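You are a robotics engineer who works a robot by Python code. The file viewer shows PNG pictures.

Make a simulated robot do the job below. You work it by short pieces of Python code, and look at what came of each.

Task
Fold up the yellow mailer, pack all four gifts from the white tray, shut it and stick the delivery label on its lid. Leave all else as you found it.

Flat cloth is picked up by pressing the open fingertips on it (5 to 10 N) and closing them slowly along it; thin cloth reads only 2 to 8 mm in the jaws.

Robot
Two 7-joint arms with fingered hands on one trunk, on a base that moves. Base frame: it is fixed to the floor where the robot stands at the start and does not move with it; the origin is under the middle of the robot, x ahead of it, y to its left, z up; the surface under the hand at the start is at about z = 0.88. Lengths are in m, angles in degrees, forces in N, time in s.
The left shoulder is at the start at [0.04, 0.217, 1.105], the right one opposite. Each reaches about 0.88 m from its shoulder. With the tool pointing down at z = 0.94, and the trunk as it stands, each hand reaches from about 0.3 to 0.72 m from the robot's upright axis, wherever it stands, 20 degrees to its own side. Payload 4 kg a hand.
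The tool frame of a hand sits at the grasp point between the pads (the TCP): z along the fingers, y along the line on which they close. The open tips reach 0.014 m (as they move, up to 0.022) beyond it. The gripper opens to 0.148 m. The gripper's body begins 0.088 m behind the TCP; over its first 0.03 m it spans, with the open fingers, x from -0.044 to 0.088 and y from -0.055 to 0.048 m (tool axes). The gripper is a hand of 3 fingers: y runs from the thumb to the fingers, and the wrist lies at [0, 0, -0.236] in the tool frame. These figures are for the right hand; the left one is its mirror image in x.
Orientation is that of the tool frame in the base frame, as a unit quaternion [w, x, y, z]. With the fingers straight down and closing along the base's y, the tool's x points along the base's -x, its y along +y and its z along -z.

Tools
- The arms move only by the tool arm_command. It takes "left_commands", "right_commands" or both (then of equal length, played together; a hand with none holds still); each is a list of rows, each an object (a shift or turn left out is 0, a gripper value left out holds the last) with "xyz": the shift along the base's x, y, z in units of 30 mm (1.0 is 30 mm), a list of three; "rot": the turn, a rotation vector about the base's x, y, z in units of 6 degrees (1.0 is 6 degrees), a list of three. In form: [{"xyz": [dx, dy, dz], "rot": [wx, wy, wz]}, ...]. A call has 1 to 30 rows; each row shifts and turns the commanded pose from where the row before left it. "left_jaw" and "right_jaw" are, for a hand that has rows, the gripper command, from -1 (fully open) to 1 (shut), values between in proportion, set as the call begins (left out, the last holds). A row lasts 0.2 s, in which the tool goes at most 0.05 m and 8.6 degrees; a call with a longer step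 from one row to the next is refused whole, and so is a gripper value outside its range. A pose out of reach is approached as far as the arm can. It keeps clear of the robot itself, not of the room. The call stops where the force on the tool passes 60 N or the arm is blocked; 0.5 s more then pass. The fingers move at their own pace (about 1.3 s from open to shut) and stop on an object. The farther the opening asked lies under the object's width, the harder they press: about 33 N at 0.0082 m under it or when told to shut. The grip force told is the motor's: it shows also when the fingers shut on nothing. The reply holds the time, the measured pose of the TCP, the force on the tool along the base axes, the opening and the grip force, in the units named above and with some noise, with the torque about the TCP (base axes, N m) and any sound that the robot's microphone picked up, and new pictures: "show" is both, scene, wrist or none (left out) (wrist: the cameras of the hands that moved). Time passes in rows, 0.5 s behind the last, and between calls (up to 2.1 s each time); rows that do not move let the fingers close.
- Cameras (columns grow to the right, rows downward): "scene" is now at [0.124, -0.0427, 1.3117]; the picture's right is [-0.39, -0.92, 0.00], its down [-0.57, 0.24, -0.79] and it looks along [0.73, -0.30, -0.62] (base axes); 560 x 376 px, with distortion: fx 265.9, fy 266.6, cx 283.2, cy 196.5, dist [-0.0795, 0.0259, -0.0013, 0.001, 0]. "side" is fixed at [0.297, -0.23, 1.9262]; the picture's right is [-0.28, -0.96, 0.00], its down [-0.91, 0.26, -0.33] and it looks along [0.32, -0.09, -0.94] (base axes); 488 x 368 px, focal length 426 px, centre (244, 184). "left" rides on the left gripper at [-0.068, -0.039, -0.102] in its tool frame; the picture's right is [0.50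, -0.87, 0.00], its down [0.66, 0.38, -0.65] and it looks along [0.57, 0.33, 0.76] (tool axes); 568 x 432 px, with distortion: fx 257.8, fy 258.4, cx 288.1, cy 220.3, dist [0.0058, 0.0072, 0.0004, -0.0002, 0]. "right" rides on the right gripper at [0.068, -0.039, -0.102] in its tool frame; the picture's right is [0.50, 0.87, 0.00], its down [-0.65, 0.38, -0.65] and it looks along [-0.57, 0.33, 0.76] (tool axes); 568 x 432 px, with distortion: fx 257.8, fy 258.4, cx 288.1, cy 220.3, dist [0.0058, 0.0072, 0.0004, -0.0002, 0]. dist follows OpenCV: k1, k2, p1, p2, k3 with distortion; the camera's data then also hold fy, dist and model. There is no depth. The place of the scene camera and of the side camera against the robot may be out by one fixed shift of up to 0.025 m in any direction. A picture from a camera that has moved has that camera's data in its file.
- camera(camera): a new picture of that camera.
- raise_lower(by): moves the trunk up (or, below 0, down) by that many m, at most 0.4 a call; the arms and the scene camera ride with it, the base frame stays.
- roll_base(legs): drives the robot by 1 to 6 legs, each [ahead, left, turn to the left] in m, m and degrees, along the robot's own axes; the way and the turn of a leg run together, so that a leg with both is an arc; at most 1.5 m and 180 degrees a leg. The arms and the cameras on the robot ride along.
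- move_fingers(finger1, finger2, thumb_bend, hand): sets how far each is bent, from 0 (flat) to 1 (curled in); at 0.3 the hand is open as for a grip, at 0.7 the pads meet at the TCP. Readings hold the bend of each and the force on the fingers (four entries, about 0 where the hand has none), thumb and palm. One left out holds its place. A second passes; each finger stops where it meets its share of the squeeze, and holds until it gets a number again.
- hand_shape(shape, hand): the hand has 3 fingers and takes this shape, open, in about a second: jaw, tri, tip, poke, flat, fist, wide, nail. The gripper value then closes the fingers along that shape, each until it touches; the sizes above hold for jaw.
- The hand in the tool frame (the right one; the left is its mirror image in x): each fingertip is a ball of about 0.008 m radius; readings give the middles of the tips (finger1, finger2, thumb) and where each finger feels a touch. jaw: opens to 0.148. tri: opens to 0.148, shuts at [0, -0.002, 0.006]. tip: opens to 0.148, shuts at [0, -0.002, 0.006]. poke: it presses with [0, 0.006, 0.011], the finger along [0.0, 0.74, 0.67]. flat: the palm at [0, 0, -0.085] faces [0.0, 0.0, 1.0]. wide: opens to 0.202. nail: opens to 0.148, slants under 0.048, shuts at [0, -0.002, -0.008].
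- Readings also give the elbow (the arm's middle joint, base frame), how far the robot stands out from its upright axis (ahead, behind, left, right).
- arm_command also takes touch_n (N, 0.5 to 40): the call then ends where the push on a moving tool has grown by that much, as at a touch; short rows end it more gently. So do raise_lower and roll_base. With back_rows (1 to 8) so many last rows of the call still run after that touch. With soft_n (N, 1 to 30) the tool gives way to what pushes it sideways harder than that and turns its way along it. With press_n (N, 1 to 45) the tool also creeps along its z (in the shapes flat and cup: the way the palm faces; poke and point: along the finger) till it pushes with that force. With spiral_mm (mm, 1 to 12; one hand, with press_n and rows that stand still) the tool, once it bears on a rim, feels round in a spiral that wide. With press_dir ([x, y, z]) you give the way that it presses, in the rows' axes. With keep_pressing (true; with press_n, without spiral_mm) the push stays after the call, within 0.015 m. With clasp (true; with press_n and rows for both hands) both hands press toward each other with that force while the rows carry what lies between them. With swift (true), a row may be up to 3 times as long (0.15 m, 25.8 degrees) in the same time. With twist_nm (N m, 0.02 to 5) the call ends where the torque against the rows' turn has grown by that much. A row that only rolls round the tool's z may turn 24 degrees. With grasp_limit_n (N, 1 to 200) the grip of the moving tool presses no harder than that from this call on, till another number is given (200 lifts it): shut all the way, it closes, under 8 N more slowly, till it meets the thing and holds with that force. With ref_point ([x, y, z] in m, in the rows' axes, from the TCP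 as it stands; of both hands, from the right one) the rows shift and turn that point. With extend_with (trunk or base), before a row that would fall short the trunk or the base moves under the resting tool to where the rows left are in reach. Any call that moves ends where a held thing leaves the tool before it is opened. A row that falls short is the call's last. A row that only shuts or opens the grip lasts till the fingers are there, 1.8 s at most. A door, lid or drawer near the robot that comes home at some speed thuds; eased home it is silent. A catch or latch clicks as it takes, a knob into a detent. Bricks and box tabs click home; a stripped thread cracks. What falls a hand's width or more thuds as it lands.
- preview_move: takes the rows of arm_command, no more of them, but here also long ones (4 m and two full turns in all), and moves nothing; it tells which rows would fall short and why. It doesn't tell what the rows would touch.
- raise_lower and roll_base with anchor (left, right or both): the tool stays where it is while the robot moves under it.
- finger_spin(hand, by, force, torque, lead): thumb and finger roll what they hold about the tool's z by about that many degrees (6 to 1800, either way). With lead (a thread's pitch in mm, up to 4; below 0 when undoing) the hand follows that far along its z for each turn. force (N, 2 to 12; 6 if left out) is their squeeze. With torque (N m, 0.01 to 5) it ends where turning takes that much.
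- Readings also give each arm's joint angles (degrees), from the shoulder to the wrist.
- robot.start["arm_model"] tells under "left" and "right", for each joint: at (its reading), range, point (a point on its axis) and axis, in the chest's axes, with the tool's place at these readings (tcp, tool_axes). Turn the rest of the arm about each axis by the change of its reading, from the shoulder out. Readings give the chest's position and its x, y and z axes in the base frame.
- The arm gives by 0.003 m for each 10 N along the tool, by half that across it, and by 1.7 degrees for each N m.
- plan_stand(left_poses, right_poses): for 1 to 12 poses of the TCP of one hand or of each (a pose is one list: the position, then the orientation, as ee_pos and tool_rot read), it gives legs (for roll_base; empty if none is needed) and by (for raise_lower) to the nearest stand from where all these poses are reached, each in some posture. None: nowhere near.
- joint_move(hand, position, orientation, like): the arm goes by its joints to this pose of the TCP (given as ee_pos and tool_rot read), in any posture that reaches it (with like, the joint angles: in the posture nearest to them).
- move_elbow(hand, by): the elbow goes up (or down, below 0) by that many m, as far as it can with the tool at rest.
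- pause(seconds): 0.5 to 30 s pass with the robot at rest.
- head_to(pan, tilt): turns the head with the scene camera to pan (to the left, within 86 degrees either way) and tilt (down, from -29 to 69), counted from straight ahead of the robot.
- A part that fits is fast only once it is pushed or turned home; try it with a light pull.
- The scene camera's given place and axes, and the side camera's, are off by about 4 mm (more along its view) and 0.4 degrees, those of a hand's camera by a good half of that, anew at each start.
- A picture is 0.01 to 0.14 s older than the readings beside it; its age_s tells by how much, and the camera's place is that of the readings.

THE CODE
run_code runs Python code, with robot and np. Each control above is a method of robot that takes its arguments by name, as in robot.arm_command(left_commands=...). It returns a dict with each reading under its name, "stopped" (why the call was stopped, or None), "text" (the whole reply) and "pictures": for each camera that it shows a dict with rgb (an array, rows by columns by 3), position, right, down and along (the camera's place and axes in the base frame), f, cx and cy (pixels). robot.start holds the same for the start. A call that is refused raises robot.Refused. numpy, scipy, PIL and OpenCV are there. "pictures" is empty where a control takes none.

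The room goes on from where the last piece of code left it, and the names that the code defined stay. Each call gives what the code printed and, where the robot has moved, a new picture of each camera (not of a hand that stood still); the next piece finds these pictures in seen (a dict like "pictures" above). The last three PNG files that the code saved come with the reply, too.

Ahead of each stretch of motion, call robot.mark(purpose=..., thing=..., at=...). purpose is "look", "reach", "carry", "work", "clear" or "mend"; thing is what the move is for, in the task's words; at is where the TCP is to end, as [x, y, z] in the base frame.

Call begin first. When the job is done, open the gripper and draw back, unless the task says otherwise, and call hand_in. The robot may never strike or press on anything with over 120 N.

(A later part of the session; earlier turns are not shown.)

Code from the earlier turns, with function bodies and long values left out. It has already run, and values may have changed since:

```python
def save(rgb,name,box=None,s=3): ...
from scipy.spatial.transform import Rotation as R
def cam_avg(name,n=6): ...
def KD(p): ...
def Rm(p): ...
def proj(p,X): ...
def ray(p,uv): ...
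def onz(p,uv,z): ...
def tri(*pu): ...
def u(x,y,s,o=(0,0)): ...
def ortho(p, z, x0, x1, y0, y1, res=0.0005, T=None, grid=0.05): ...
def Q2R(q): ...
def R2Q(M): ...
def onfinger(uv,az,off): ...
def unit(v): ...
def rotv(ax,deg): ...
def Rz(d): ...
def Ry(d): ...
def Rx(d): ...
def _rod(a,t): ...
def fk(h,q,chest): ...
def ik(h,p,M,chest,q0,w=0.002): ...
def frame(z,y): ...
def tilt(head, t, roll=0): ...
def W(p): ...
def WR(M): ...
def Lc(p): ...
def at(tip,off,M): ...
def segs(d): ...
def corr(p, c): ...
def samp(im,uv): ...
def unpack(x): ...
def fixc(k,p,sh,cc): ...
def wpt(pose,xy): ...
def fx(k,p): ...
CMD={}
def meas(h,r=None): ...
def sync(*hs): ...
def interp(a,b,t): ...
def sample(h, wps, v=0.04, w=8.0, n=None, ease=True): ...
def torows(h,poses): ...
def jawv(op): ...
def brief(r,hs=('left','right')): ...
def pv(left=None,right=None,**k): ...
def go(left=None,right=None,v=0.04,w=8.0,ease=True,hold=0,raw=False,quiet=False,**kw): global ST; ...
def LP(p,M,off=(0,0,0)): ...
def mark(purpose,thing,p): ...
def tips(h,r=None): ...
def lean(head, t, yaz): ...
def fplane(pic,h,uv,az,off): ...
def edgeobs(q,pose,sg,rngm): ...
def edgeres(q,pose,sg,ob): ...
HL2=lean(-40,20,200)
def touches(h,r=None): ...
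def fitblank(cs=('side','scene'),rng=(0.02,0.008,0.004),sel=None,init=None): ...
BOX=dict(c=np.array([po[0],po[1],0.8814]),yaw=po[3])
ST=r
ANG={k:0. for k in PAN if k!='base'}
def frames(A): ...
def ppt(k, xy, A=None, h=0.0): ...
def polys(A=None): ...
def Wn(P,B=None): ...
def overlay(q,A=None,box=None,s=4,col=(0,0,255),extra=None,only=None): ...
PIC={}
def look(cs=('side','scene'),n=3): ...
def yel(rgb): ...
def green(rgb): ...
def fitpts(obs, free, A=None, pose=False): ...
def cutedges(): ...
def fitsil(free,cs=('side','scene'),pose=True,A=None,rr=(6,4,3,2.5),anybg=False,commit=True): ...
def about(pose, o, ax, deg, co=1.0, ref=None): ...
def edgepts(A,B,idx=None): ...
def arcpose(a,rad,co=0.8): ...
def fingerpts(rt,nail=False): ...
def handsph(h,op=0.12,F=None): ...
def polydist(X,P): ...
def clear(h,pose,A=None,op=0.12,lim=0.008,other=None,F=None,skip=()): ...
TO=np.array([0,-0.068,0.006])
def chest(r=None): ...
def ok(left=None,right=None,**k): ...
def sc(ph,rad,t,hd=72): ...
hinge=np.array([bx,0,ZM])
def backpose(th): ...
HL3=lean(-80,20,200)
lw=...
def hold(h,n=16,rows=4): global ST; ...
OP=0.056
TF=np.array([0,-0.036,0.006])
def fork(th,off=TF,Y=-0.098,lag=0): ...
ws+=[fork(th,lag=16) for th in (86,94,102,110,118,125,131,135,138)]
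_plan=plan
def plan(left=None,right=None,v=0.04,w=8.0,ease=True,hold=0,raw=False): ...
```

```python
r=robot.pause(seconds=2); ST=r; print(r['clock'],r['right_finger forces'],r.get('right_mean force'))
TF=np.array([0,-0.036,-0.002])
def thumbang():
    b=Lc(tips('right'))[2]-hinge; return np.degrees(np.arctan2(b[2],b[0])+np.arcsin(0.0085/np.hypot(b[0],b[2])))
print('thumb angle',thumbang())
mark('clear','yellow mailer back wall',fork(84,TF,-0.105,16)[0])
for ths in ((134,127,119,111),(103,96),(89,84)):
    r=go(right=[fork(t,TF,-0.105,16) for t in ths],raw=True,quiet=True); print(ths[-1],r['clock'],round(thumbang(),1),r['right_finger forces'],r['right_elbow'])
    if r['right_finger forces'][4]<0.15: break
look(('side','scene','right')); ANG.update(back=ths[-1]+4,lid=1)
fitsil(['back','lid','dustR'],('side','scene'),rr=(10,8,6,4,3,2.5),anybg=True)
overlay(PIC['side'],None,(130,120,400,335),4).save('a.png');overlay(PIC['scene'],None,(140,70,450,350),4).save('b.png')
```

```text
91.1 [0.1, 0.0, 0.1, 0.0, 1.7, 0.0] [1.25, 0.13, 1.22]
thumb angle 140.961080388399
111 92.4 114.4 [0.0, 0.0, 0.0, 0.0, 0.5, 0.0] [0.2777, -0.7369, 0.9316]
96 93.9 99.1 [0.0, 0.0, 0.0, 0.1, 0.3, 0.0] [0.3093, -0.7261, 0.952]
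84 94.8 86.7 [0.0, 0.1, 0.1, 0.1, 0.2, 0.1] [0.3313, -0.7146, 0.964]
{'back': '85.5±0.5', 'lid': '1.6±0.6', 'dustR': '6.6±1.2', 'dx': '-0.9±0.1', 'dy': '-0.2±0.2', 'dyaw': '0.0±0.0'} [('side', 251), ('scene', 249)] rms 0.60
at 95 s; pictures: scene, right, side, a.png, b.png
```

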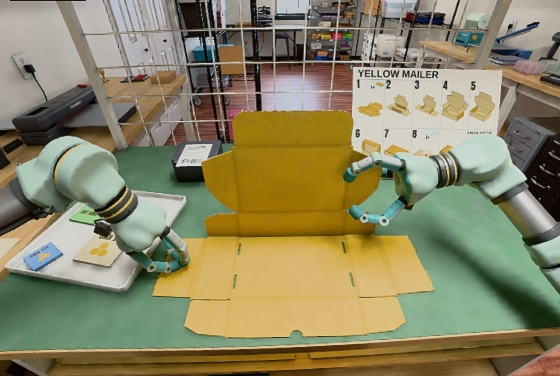

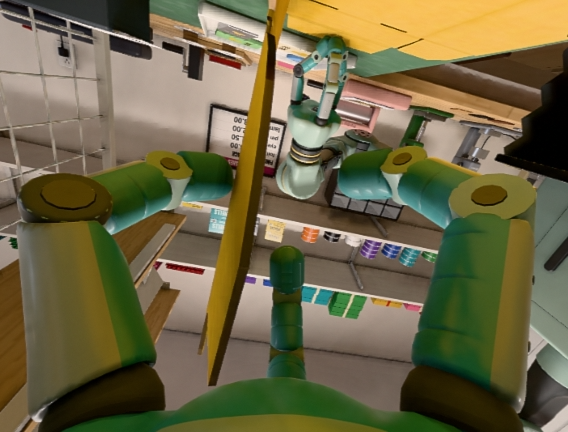

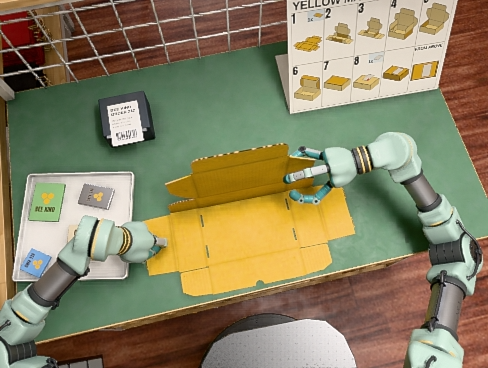

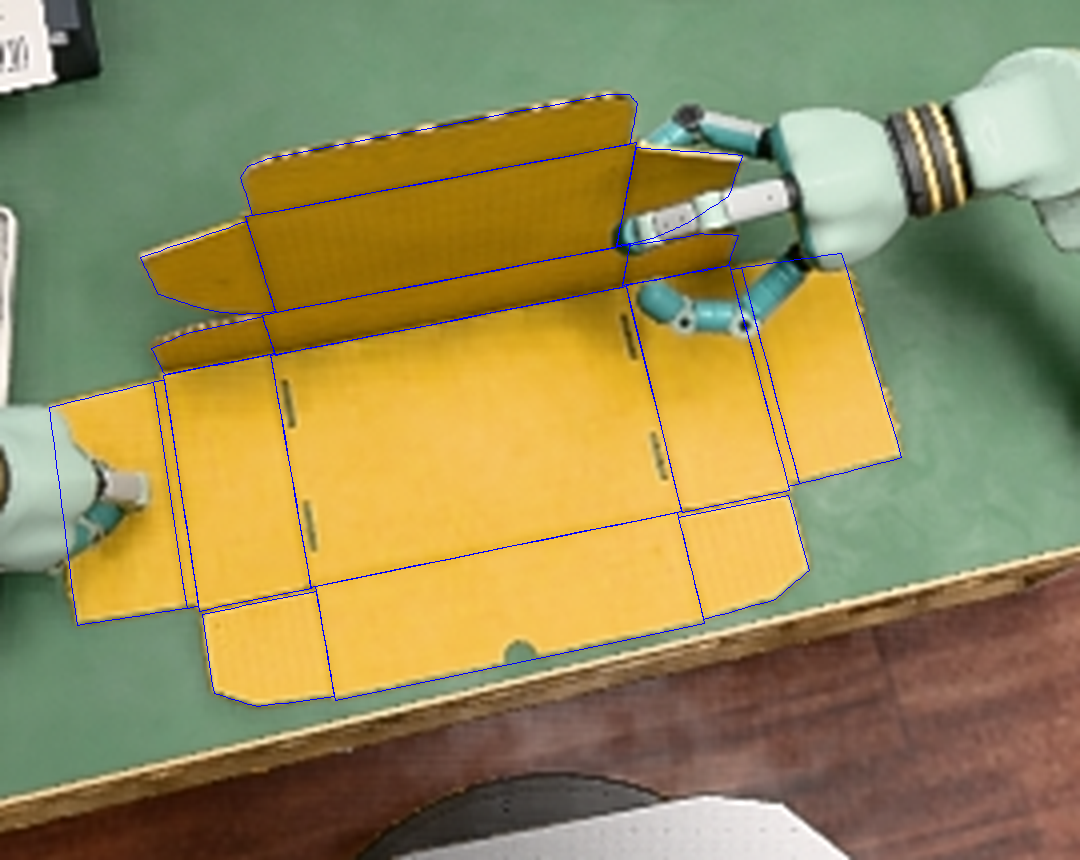

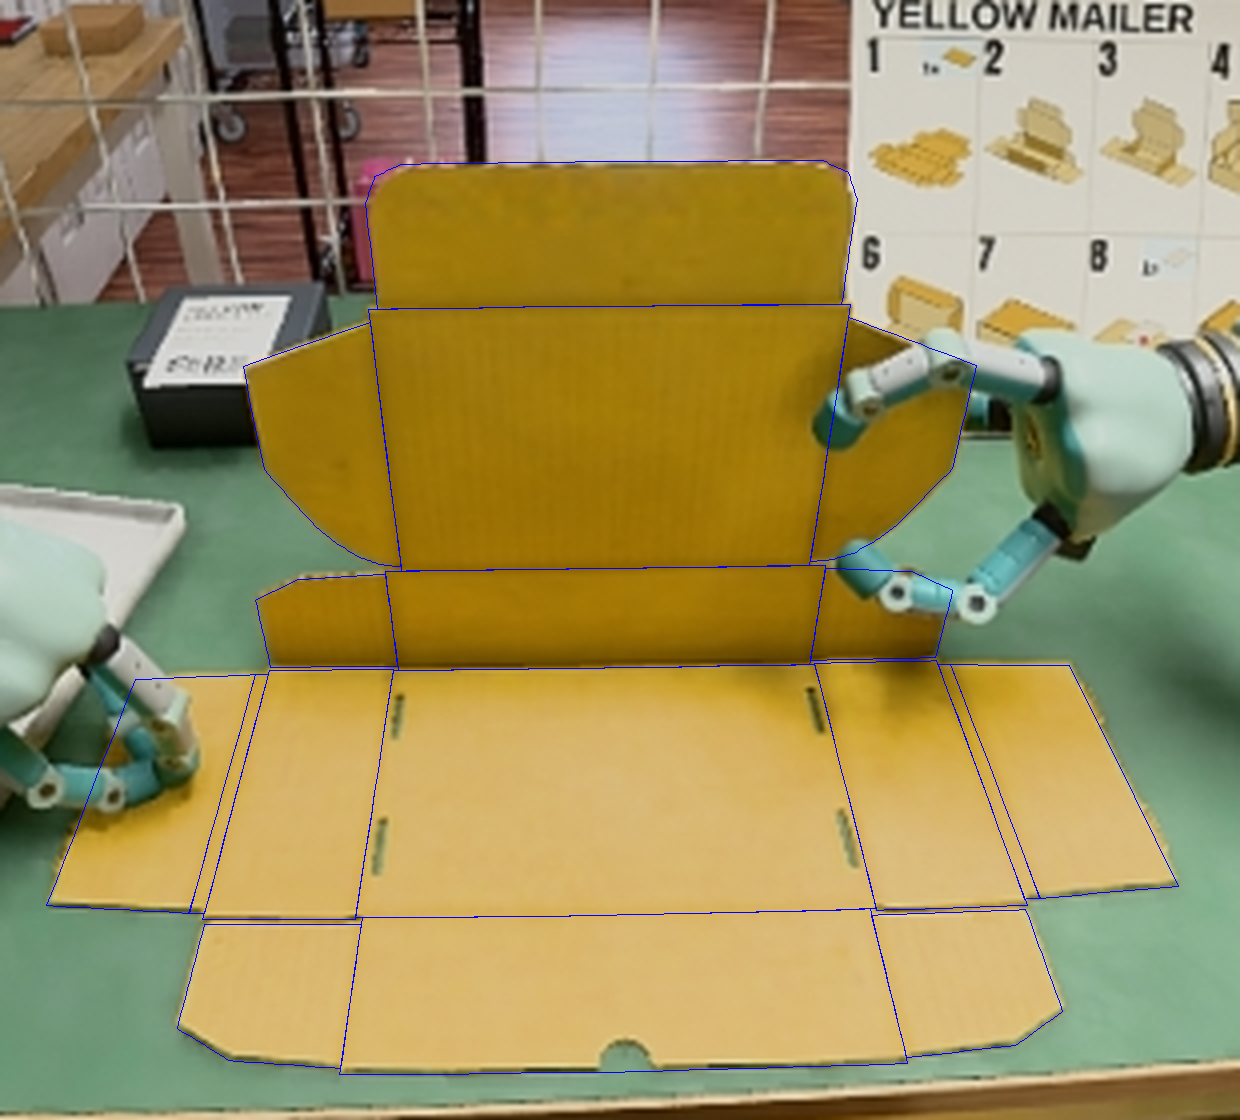

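```python
mark('clear','yellow mailer back wall',fork(73,TF,-0.105,16)[0])
r=go(right=[fork(t,TF,-0.105,16) for t in (78,73)],raw=True,quiet=True,hold=1); print(r['clock'],round(thumbang(),1),r['right_finger forces'],r['right_elbow'])
look(('side','scene','right')); ANG.update(back=80,lid=1)
fitsil(['back','lid','dustR'],('side','scene'),rr=(10,8,6,4,3,2.5),anybg=True)
overlay(PIC['right'],None,(100,0,460,400),3).save('a.png')
```

```text
95.7 75.1 [0.0, 0.0, 0.0, 0.0, 0.1, 0.0] [0.3468, -0.7028, 0.9729]
{'back': '74.6±0.5', 'lid': '1.8±0.7', 'dustR': '10.0±1.1', 'dx': '-0.0±0.1', 'dy': '-0.1±0.2', 'dyaw': '0.1±0.0'} [('side', 266), ('scene', 251)] rms 0.56
at 96 s; pictures: scene, right, side, a.png
```

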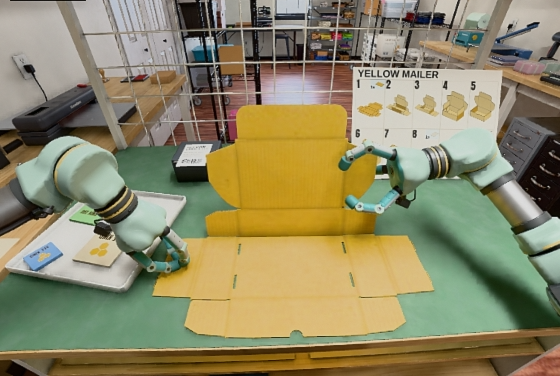

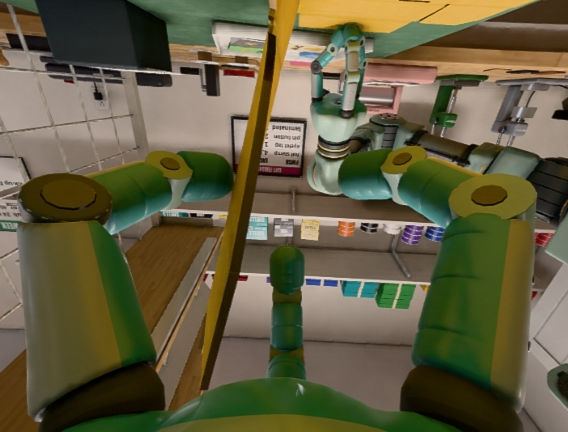

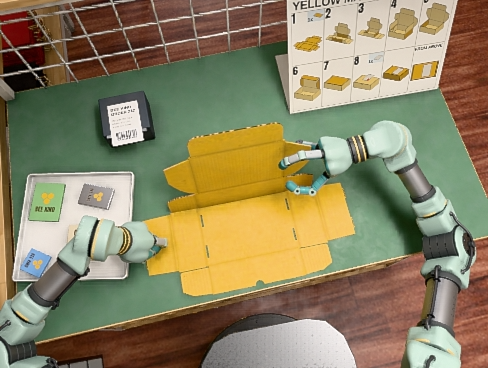

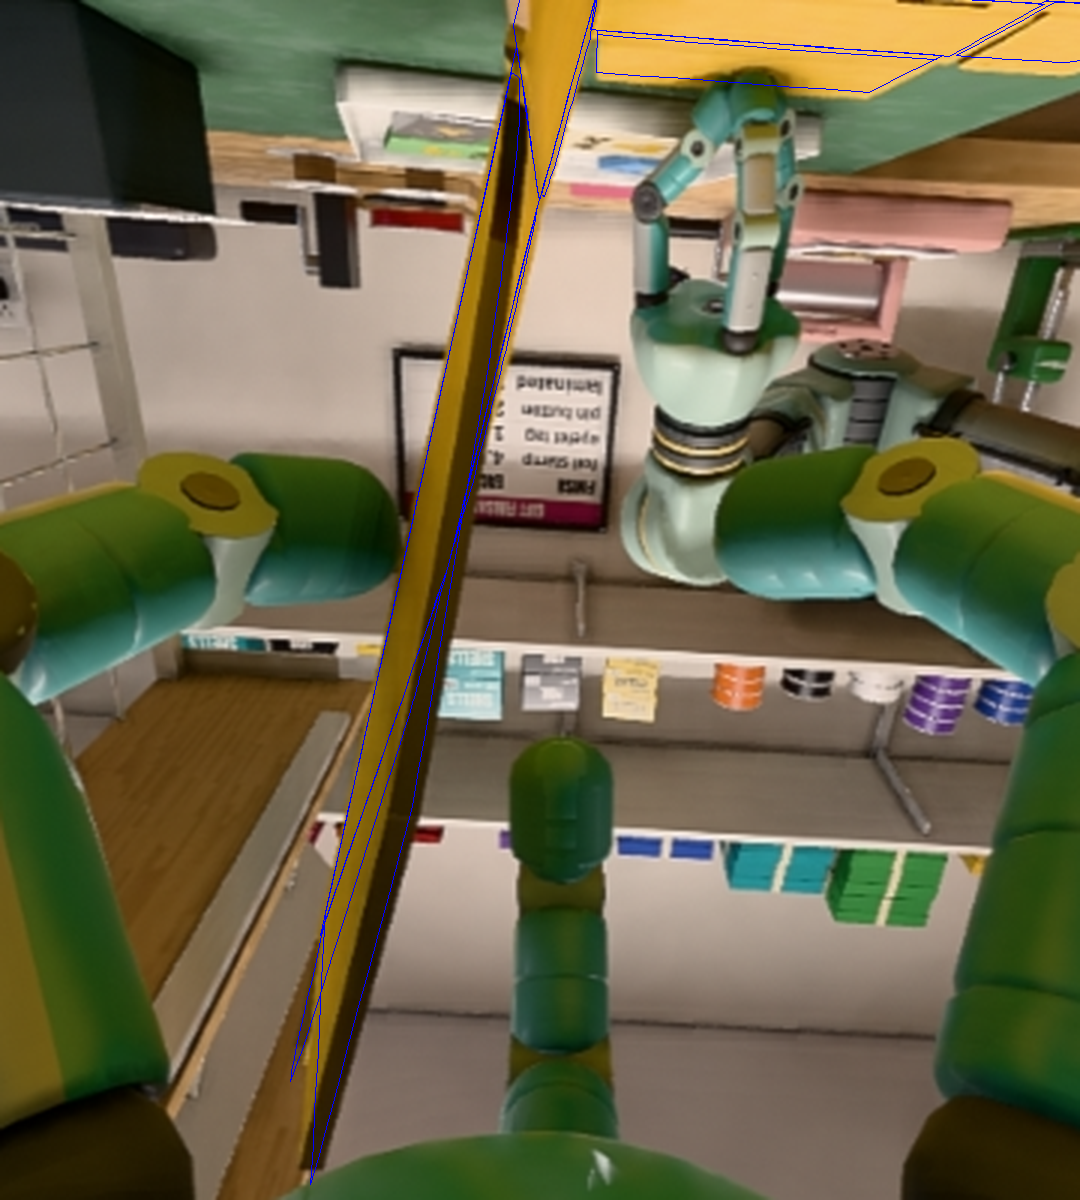

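```python
sync('right')
F1=np.array([0.0703,0.0408,0.0054])
def Mpush(g,hd,pitch): 
    z=np.array([np.cos(np.radians(hd))*np.cos(np.radians(pitch)),np.sin(np.radians(hd))*np.cos(np.radians(pitch)),-np.sin(np.radians(pitch))]); return frame(z,[-np.sin(np.radians(g)),0,np.cos(np.radians(g))])
def push(th,Xf=0.19,Y=-0.085,gap=0.0085):
    f=np.clip((th-70)/98,0,1); b=ppt('lid',(Xf,Y),dict(ANG,back=th,lid=4),-gap)
    return LP(b,Mpush(28+f*72,78+12*min(1,f*3),14+18*f),F1)
p,M=CMD['right']; c=Lc(p); print(c)
pre=[LP(c+[0.003,-0.04,0.004],Mpush(58,88,14)),LP([0.125,-0.19,0.135],Mpush(48,84,14)),LP([0.122,-0.20,0.125],Mpush(36,80,14),F1),LP([0.15,-0.178,0.115],Mpush(28,78,14),F1),LP([0.148,-0.10,0.112],Mpush(28,78,14),F1)]
ws=[push(th,0.19-0.02*np.clip((th-70)/60,0,1)) for th in (72,80,90,100,110,120,130,140,149,156,162,166,168)]
for i,P in enumerate(sample('right',pre,0.025)): print(i,clear('right',P,dict(ANG,back=70,lid=0),min(0.148,0.056+max(0,i-2)*0.025),0.008))
for th,P in zip((72,80,90,100,110,120,130,140,149,156,162,166,168),ws): print(th,clear('right',P,dict(ANG,back=th,lid=4),0.148,0.01),Lc(P[0]-0.236*P[1][:,2]).round(3))
pv(right=sample('right',pre,0.025)+ws,raw=True)
```

```text
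[ 0.0831 -0.0975  0.1406]
0 {'thd-lid': -1, 'thT-lid': -4, 'thp-dustR': 4, 'thm-dustR': -2, 'thd-dustR': -9, 'thT-dustR': -7}
1 {'thm-dustR': 2, 'thd-dustR': -4, 'thT-dustR': -5}
2 {}
3 {'f2d-dustR': 3, 'f2T-dustR': 4}
4 {}
5 {}
6 {}
7 {}
8 {}
9 {}
10 {}
11 {}
12 {}
13 {}
72 {'f1m-lid': 3, 'f1d-lid': -1, 'f1T-lid': -1, 'f1m-dustR': 0, 'f1d-dustR': -1} [ 0.149 -0.33   0.17 ]
80 {'f1m-lid': 4, 'f1d-lid': -1, 'f1T-lid': -1, 'f1m-dustR': 2, 'f1d-dustR': 1} [ 0.145 -0.324  0.187]
90 {'f1m-lid': 6, 'f1d-lid': 0, 'f1T-lid': -1, 'f1m-dustR': 5, 'f1d-dustR': 3} [ 0.14  -0.314  0.204]
100 {'f1m-lid': 9, 'f1d-lid': 0, 'f1T-lid': -1, 'f1m-dustR': 9, 'f1d-dustR': 5} [ 0.133 -0.304  0.216]
110 {'f1d-lid': 1, 'f1T-lid': -1, 'f1d-dustR': 6} [ 0.115 -0.295  0.225]
120 {'f1d-lid': 1, 'f1T-lid': -1, 'f1d-dustR': 7} [ 0.094 -0.288  0.23 ]
130 {'f1d-lid': 1, 'f1T-lid': -1, 'f1d-dustR': 8} [ 0.075 -0.28   0.232]
140 {'f1d-lid': 1, 'f1T-lid': -1, 'f1d-dustR': 9} [ 0.055 -0.272  0.233]
149 {'f1d-lid': 2, 'f1T-lid': -1, 'f1d-dustR': 9} [ 0.039 -0.265  0.231]
156 {'f1d-lid': 2, 'f1T-lid': -1, 'f1d-dustR': 9} [ 0.027 -0.259  0.228]
162 {'f1d-lid': 2, 'f1T-lid': -1, 'f1d-dustR': 10} [ 0.018 -0.254  0.224]
166 {'f1d-lid': 2, 'f1T-lid': -1, 'f1d-dustR': 10} [ 0.013 -0.251  0.221]
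168 {'f1d-lid': 2, 'f1T-lid': -1, 'f1d-dustR': 10} [ 0.01 -0.25  0.22]
preview 29 rows: every row is in reach
right fingertips at the last pose, as now bent (base frame): [[0.53, -0.364, 0.948], [0.523, -0.332, 1.0], [0.58, -0.349, 0.981]]
at 96 s; pictures: scene, side
```

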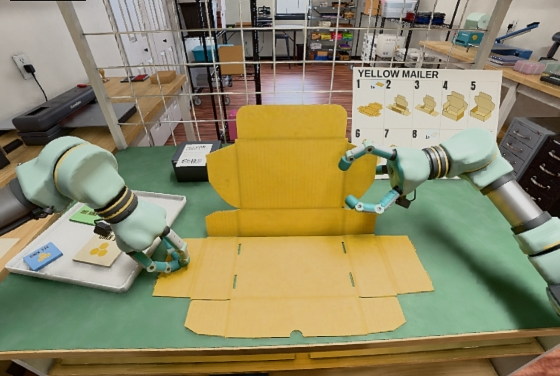

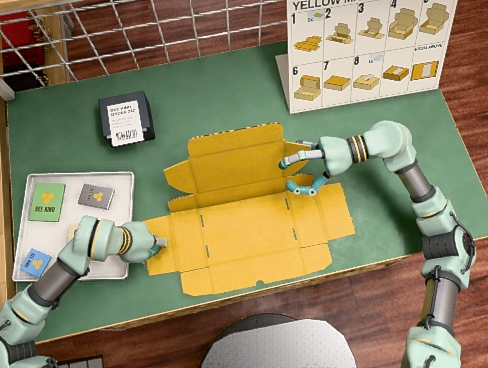

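```python
pre=[LP(c+[0.003,-0.045,0.004],Mpush(58,88,14)),LP([0.11,-0.195,0.138],Mpush(50,85,14)),LP([0.122,-0.205,0.125],Mpush(36,80,14),F1),LP([0.15,-0.182,0.115],Mpush(28,78,14),F1),LP([0.15,-0.11,0.112],Mpush(28,78,14),F1)]
for i,P in enumerate(sample('right',pre,0.03)): print(i,clear('right',P,dict(ANG,back=72,lid=0),min(0.148,0.056+(i+1)*0.023),0.008),end='; ')
ok(right=pre,v=0.03)
mark('reach','yellow mailer back wall',pre[-1][0])
r=go(right=pre,v=0.03,right_jaw=-1); print(r['right_elbow'])
look(('side','scene')); ANG.update(back=70,lid=0)
fitsil(['back','lid'],('side','scene'),rr=(10,8,6,4,3,2.5),anybg=True)
```

```text
0 {'thT-lid': 7, 'thd-dustR': 6, 'thT-dustR': 6}; 1 {}; 2 {}; 3 {}; 4 {}; 5 {}; 6 {}; 7 {}; 8 {}; 9 {}; 10 {}; 11 {}; preview 12 rows: every row is in reach
right fingertips at the last pose, as now bent (base frame): [[0.72, -0.438, 0.993], [0.774, -0.448, 1.022], [0.768, -0.462, 0.962]]
t 98.8 stopped: None
  left L [-0.0003  0.2261  0.0164] err [ 0.3  0.1 11.2] 0.0deg F [-0.4, 0.1, 30.6] ff [0.1, 0.1, 0.0, 0.0, 0.0, 0.0] op 0.0002 q [74, 57, -66, 114, -117, 102, 46]
  right L [ 0.2269 -0.1351  0.1127] err [-1.7 -2.5  1.1] 0.4deg F [-0.3, -0.8, -0.8] ff [0.1, 0.0, 0.0, 0.1, 0.1, 0.1] op 0.1467 q [72, 27, -47, 42, -81, 91, 48]
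  > left_still pressing with: 30
  > right joints allow a turn about the tool's z of: [120.0, -220.0]
[0.411, -0.6427, 1.0203]
{'back': '66.8±0.5', 'lid': '1.5±0.7', 'dx': '0.0±0.1', 'dy': '-0.0±0.2', 'dyaw': '0.0±0.0'} [('side', 260), ('scene', 249)] rms 0.47
at 99 s; pictures: scene, right, side
```

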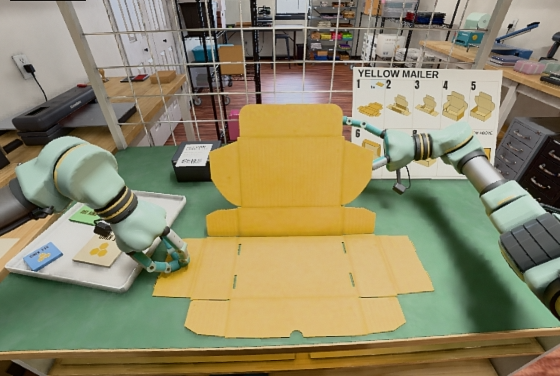

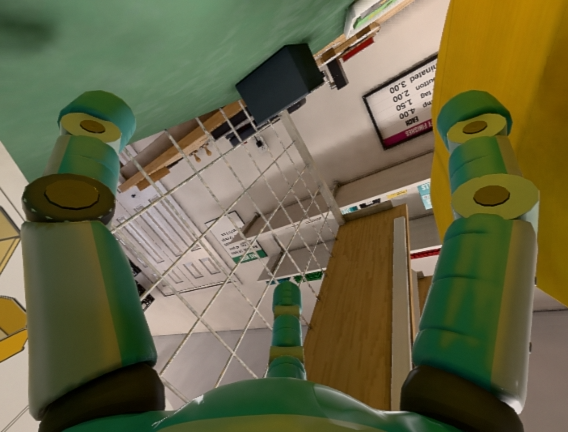

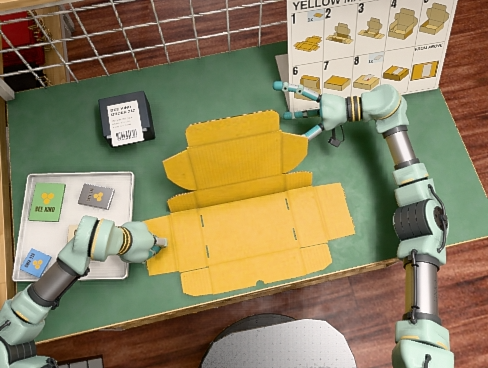

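```python
sync('right')
THS=(69,77,87,98,110,122,133,143,151,158,163,166)
ws=[push(th,0.19-0.02*np.clip((th-70)/60,0,1),Y=-0.098 if th<70 else -0.088) for th in THS]
ok(right=ws,raw=True)
mark('work','yellow mailer back wall (fold it over)',ws[-1][0])
r=go(right=ws,raw=True,hold=3); print(touches('right'),r['right_elbow'])
look(('side','scene','right','left')); ANG.update(back=165,lid=5,dustR=7)
overlay(PIC['left'],None,(250,150,568,432),4).save('a.png');overlay(PIC['scene'],None,(140,130,450,376),4).save('b.png');overlay(PIC['right'],None,None,2.5).save('c.png')
```

```text
preview 16 rows: every row is in reach
right fingertips at the last pose, as now bent (base frame): [[0.514, -0.379, 0.909], [0.502, -0.304, 1.029], [0.631, -0.343, 0.982]]
t 103.1 stopped: None
  left L [-0.0003  0.2262  0.0164] err [ 0.2  0.2 11.2] 0.3deg F [0.9, -3.6, 27.8] ff [0.0, 0.0, 0.0, 0.0, 0.0, 0.0] op 0.0002 q [75, 57, -66, 114, -117, 102, 45]
  right L [ 0.011  -0.0499  0.1037] err [-1.6  3.5  6.2] 0.9deg F [0.5, 4.8, 20.3] ff [19.2, 0.0, 0.1, 0.0, 0.0, 0.0] op 0.146 q [63, 41, -48, 107, -94, 81, 25]
  > left_mean force: [0.22, -2.02, 28.27]
  > left_still pressing with: 30
  > right_mean force: [0.44, 1.56, 18.39]
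  > right_touch: [[0.0719, 0.044, 0.0139], -, -]
  > right joints allow a turn about the tool's z of: [150.0, -190.0]
[(0, [-0.0246, -0.0784, 0.0315], [0.008, -0.0008, 0.0073])] [0.3447, -0.717, 0.9917]
at 105 s; pictures: scene, right, side, a.png, b.png, c.png
```

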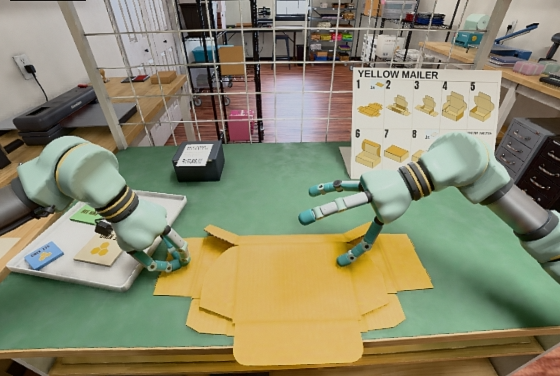

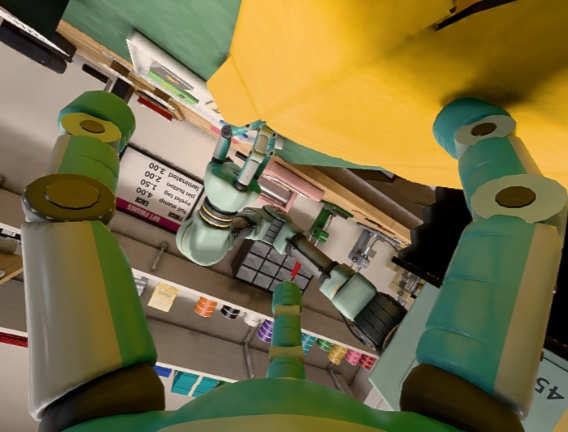

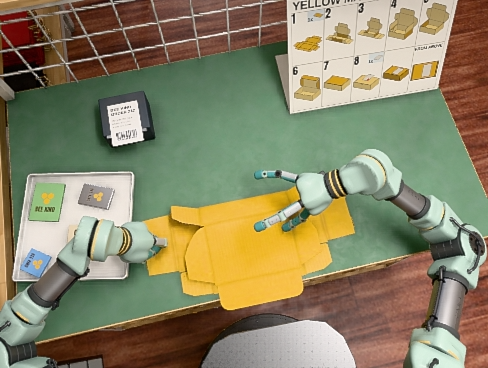

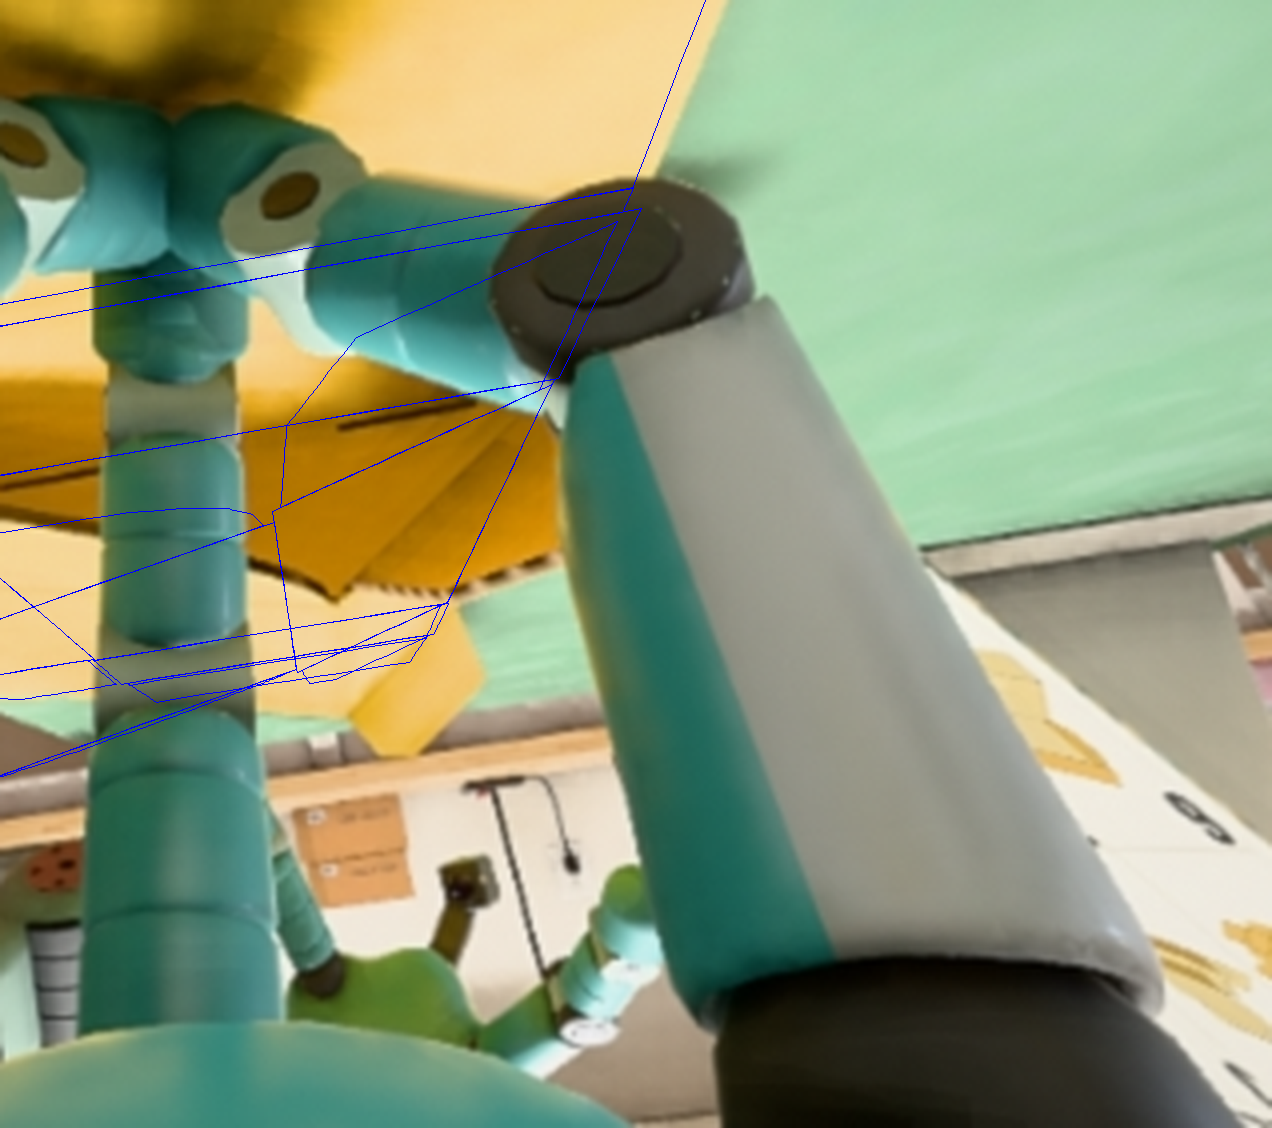

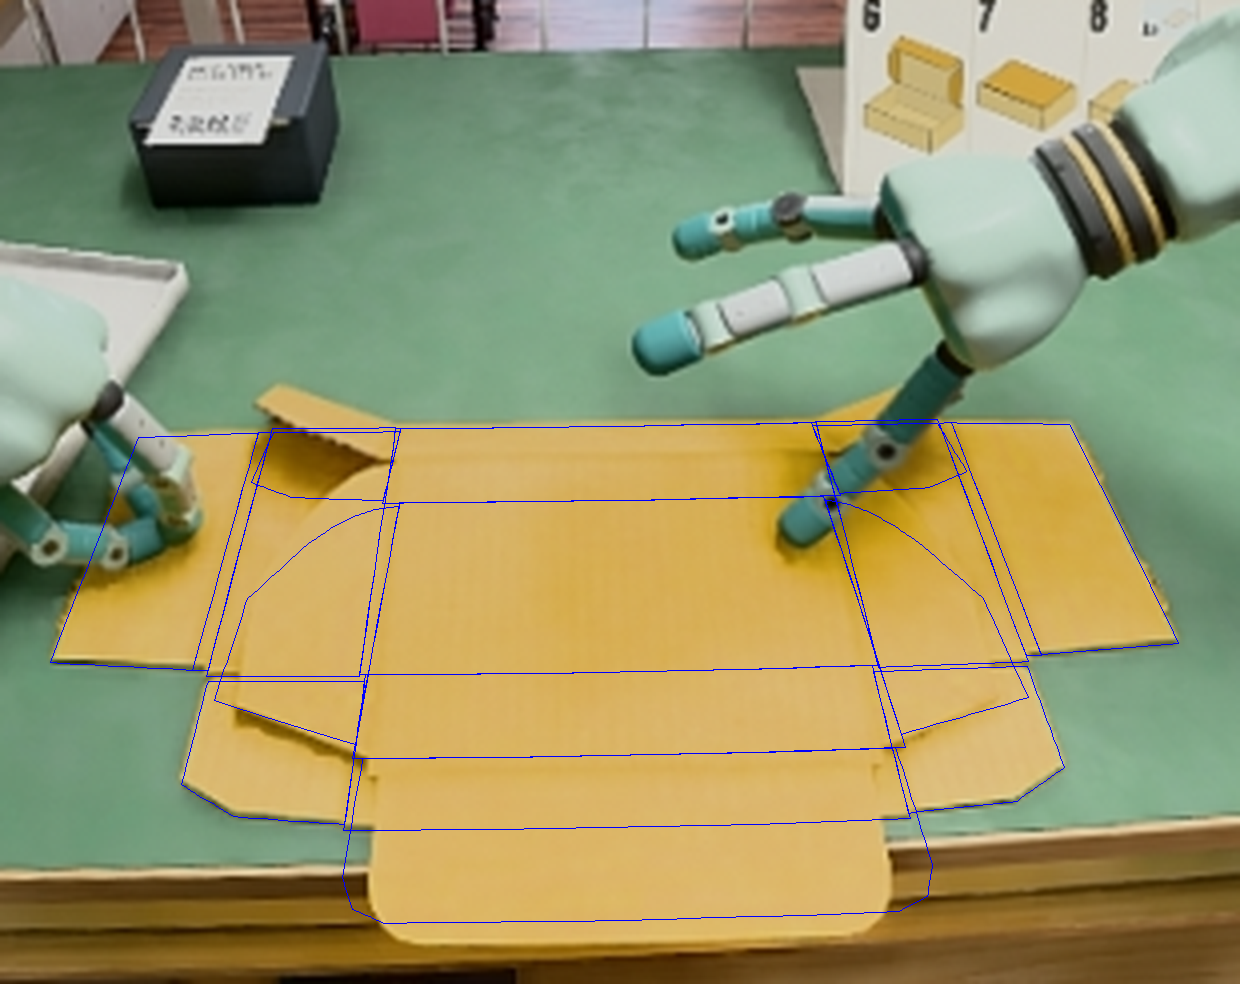

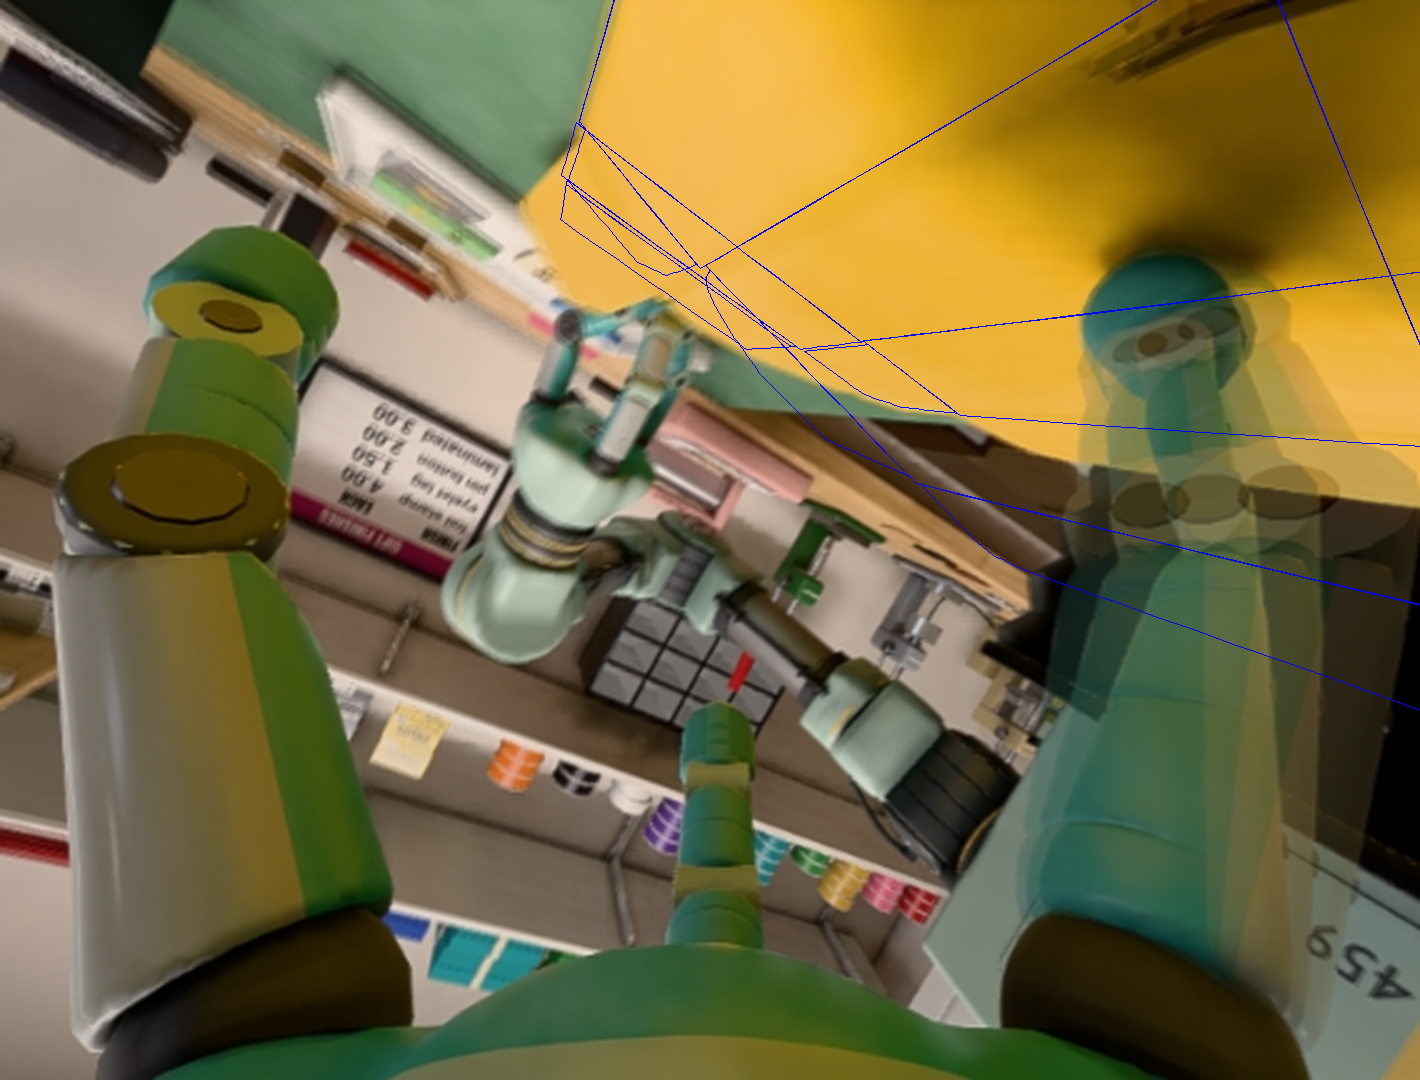

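```python
mark('mend','yellow mailer back wall',push(75,0.175,-0.088)[0])
r=go(right=[push(th,0.17,Y=-0.088) for th in (162,155,146,135,123,111,99,88,78,70)],raw=True,hold=1); print(touches('right'),r['right_elbow'])
look(('side','scene','left')); ANG.update(back=72,lid=15,dustR=7)
fitsil(['back','lid','eBL','eBR','dustL','dustR'],('side','scene'),rr=(14,10,8,6,4,3,2.5),anybg=True)
overlay(PIC['side'],None,(130,120,400,335),4).save('a.png');overlay(PIC['scene'],None,(140,70,450,350),4).save('b.png')
```

```text
t 108.2 stopped: None
  left L [0.0006 0.2251 0.0165] err [ 1.  -0.9 11.3] 0.2deg F [0.9, -0.7, 30.9] ff [0.1, 0.1, 0.0, 0.0, 0.0, 0.1] op 0.0002 q [75, 57, -66, 114, -117, 102, 46]
  right L [ 0.1905 -0.1089  0.088 ] err [-0.6  1.6 -1.5] 0.3deg F [0.0, 0.9, -1.1] ff [0.0, 0.0, 0.0, 0.1, 0.0, 0.0] op 0.1468 q [62, 31, -41, 62, -83, 81, 60]
  > left_still pressing with: 30
  > right joints allow a turn about the tool's z of: [110.0, -230.0]
[] [0.3762, -0.662, 0.9706]
{'back': '86.7±0.3', 'lid': '5.7±0.4', 'eBL': '-6.0±0.7', 'eBR': '-7.2±0.7', 'dustL': '49.2±1.9', 'dustR': '50.3±1.6', 'dx': '9.3±0.1', 'dy': '-1.5±0.2', 'dyaw': '2.2±0.0'} [('side', 215), ('scene', 218)] rms 0.48
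at 108 s; pictures: scene, right, side, a.png, b.png
```

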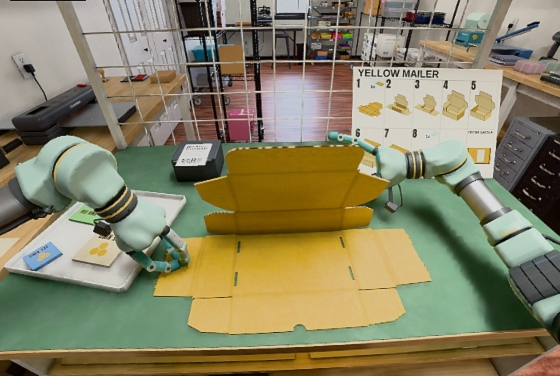

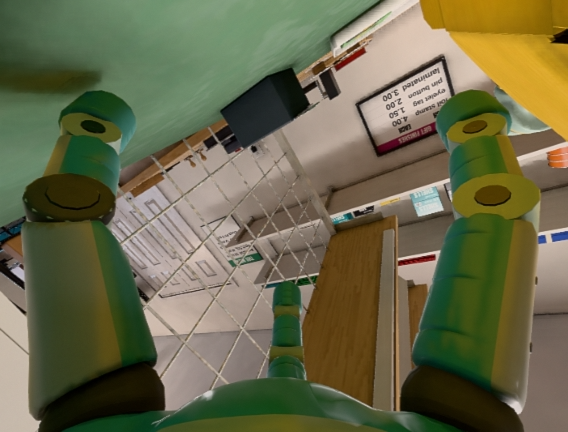

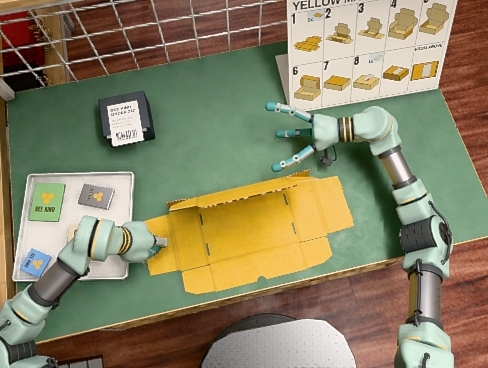

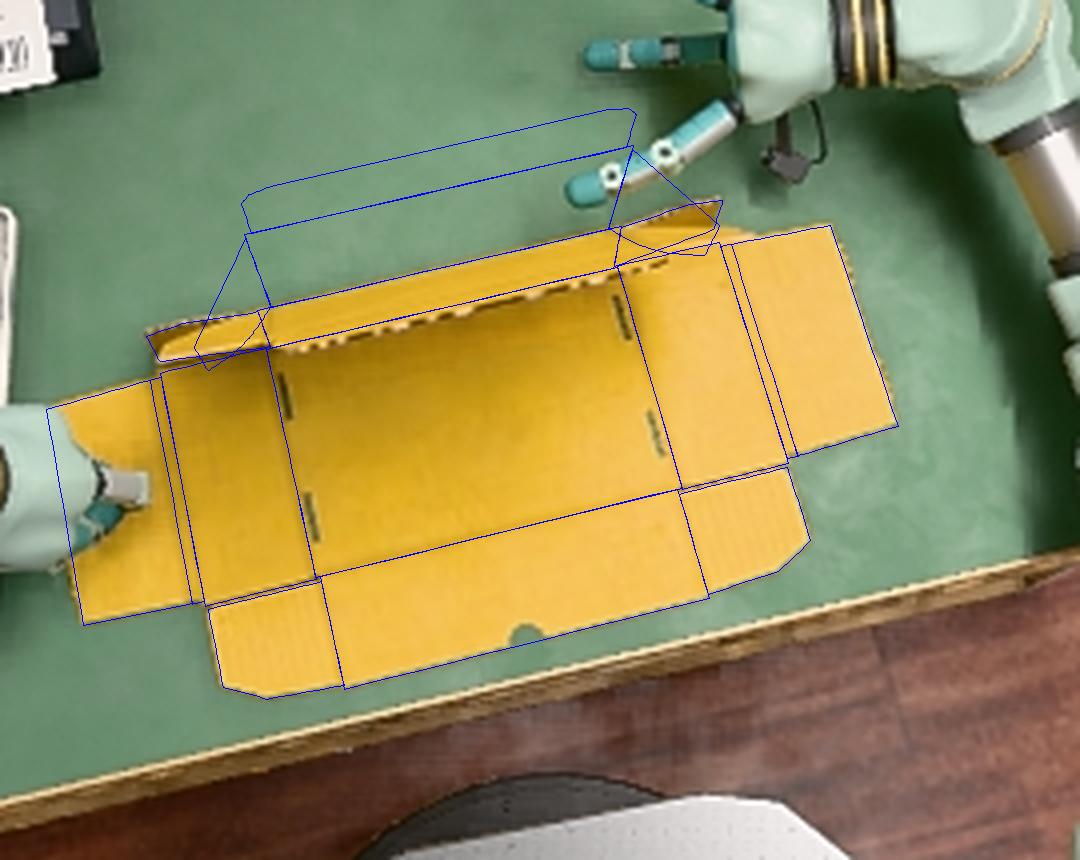

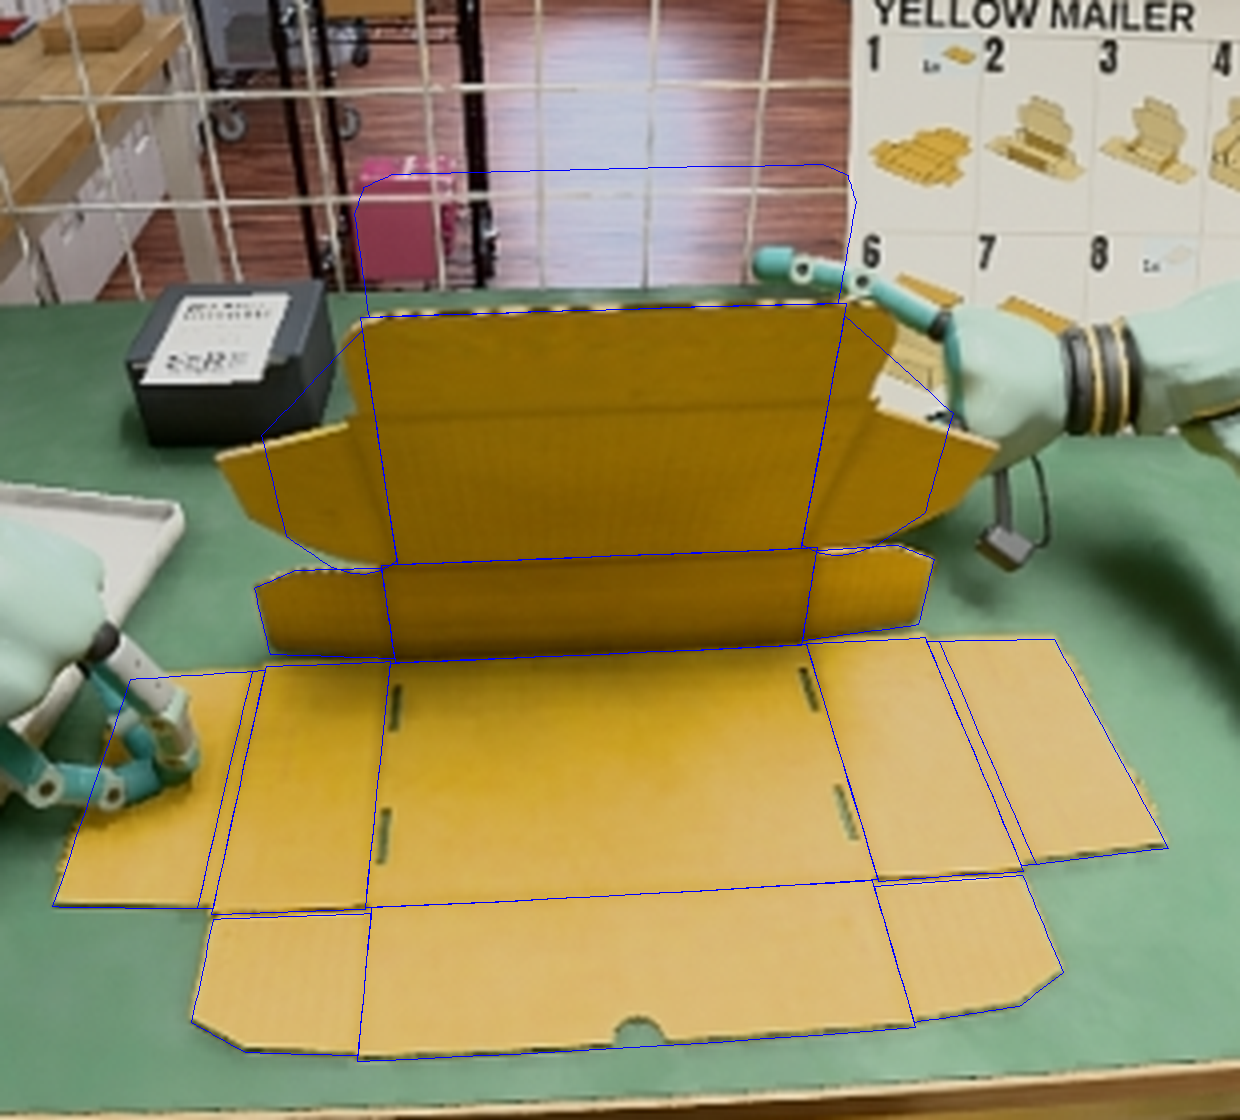

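```python
ANG.update(lid=28,dustL=0,dustR=5,tuck=0)
fitsil(['back','lid','eBL','eBR','dustL','dustR','tuck'],('side','scene'),rr=(8,6,4,3,2.5),anybg=True); print(BOX)
overlay(PIC['scene'],None,(140,70,450,350),4).save('b.png')
```

```text
{'back': '86.5±0.2', 'lid': '28.3±0.4', 'eBL': '-5.9±0.7', 'eBR': '-7.1±0.7', 'dustL': '3.1±0.9', 'dustR': '10.3±0.9', 'tuck': '0.8±1.0', 'dx': '0.0±0.1', 'dy': '0.1±0.2', 'dyaw': '0.0±0.0'} [('side', 270), ('scene', 259)] rms 0.48
{'c': array([ 0.5497, -0.2958,  0.88  ]), 'yaw': np.float64(-2.489985558342021)}
at 108 s; pictures: b.png
```

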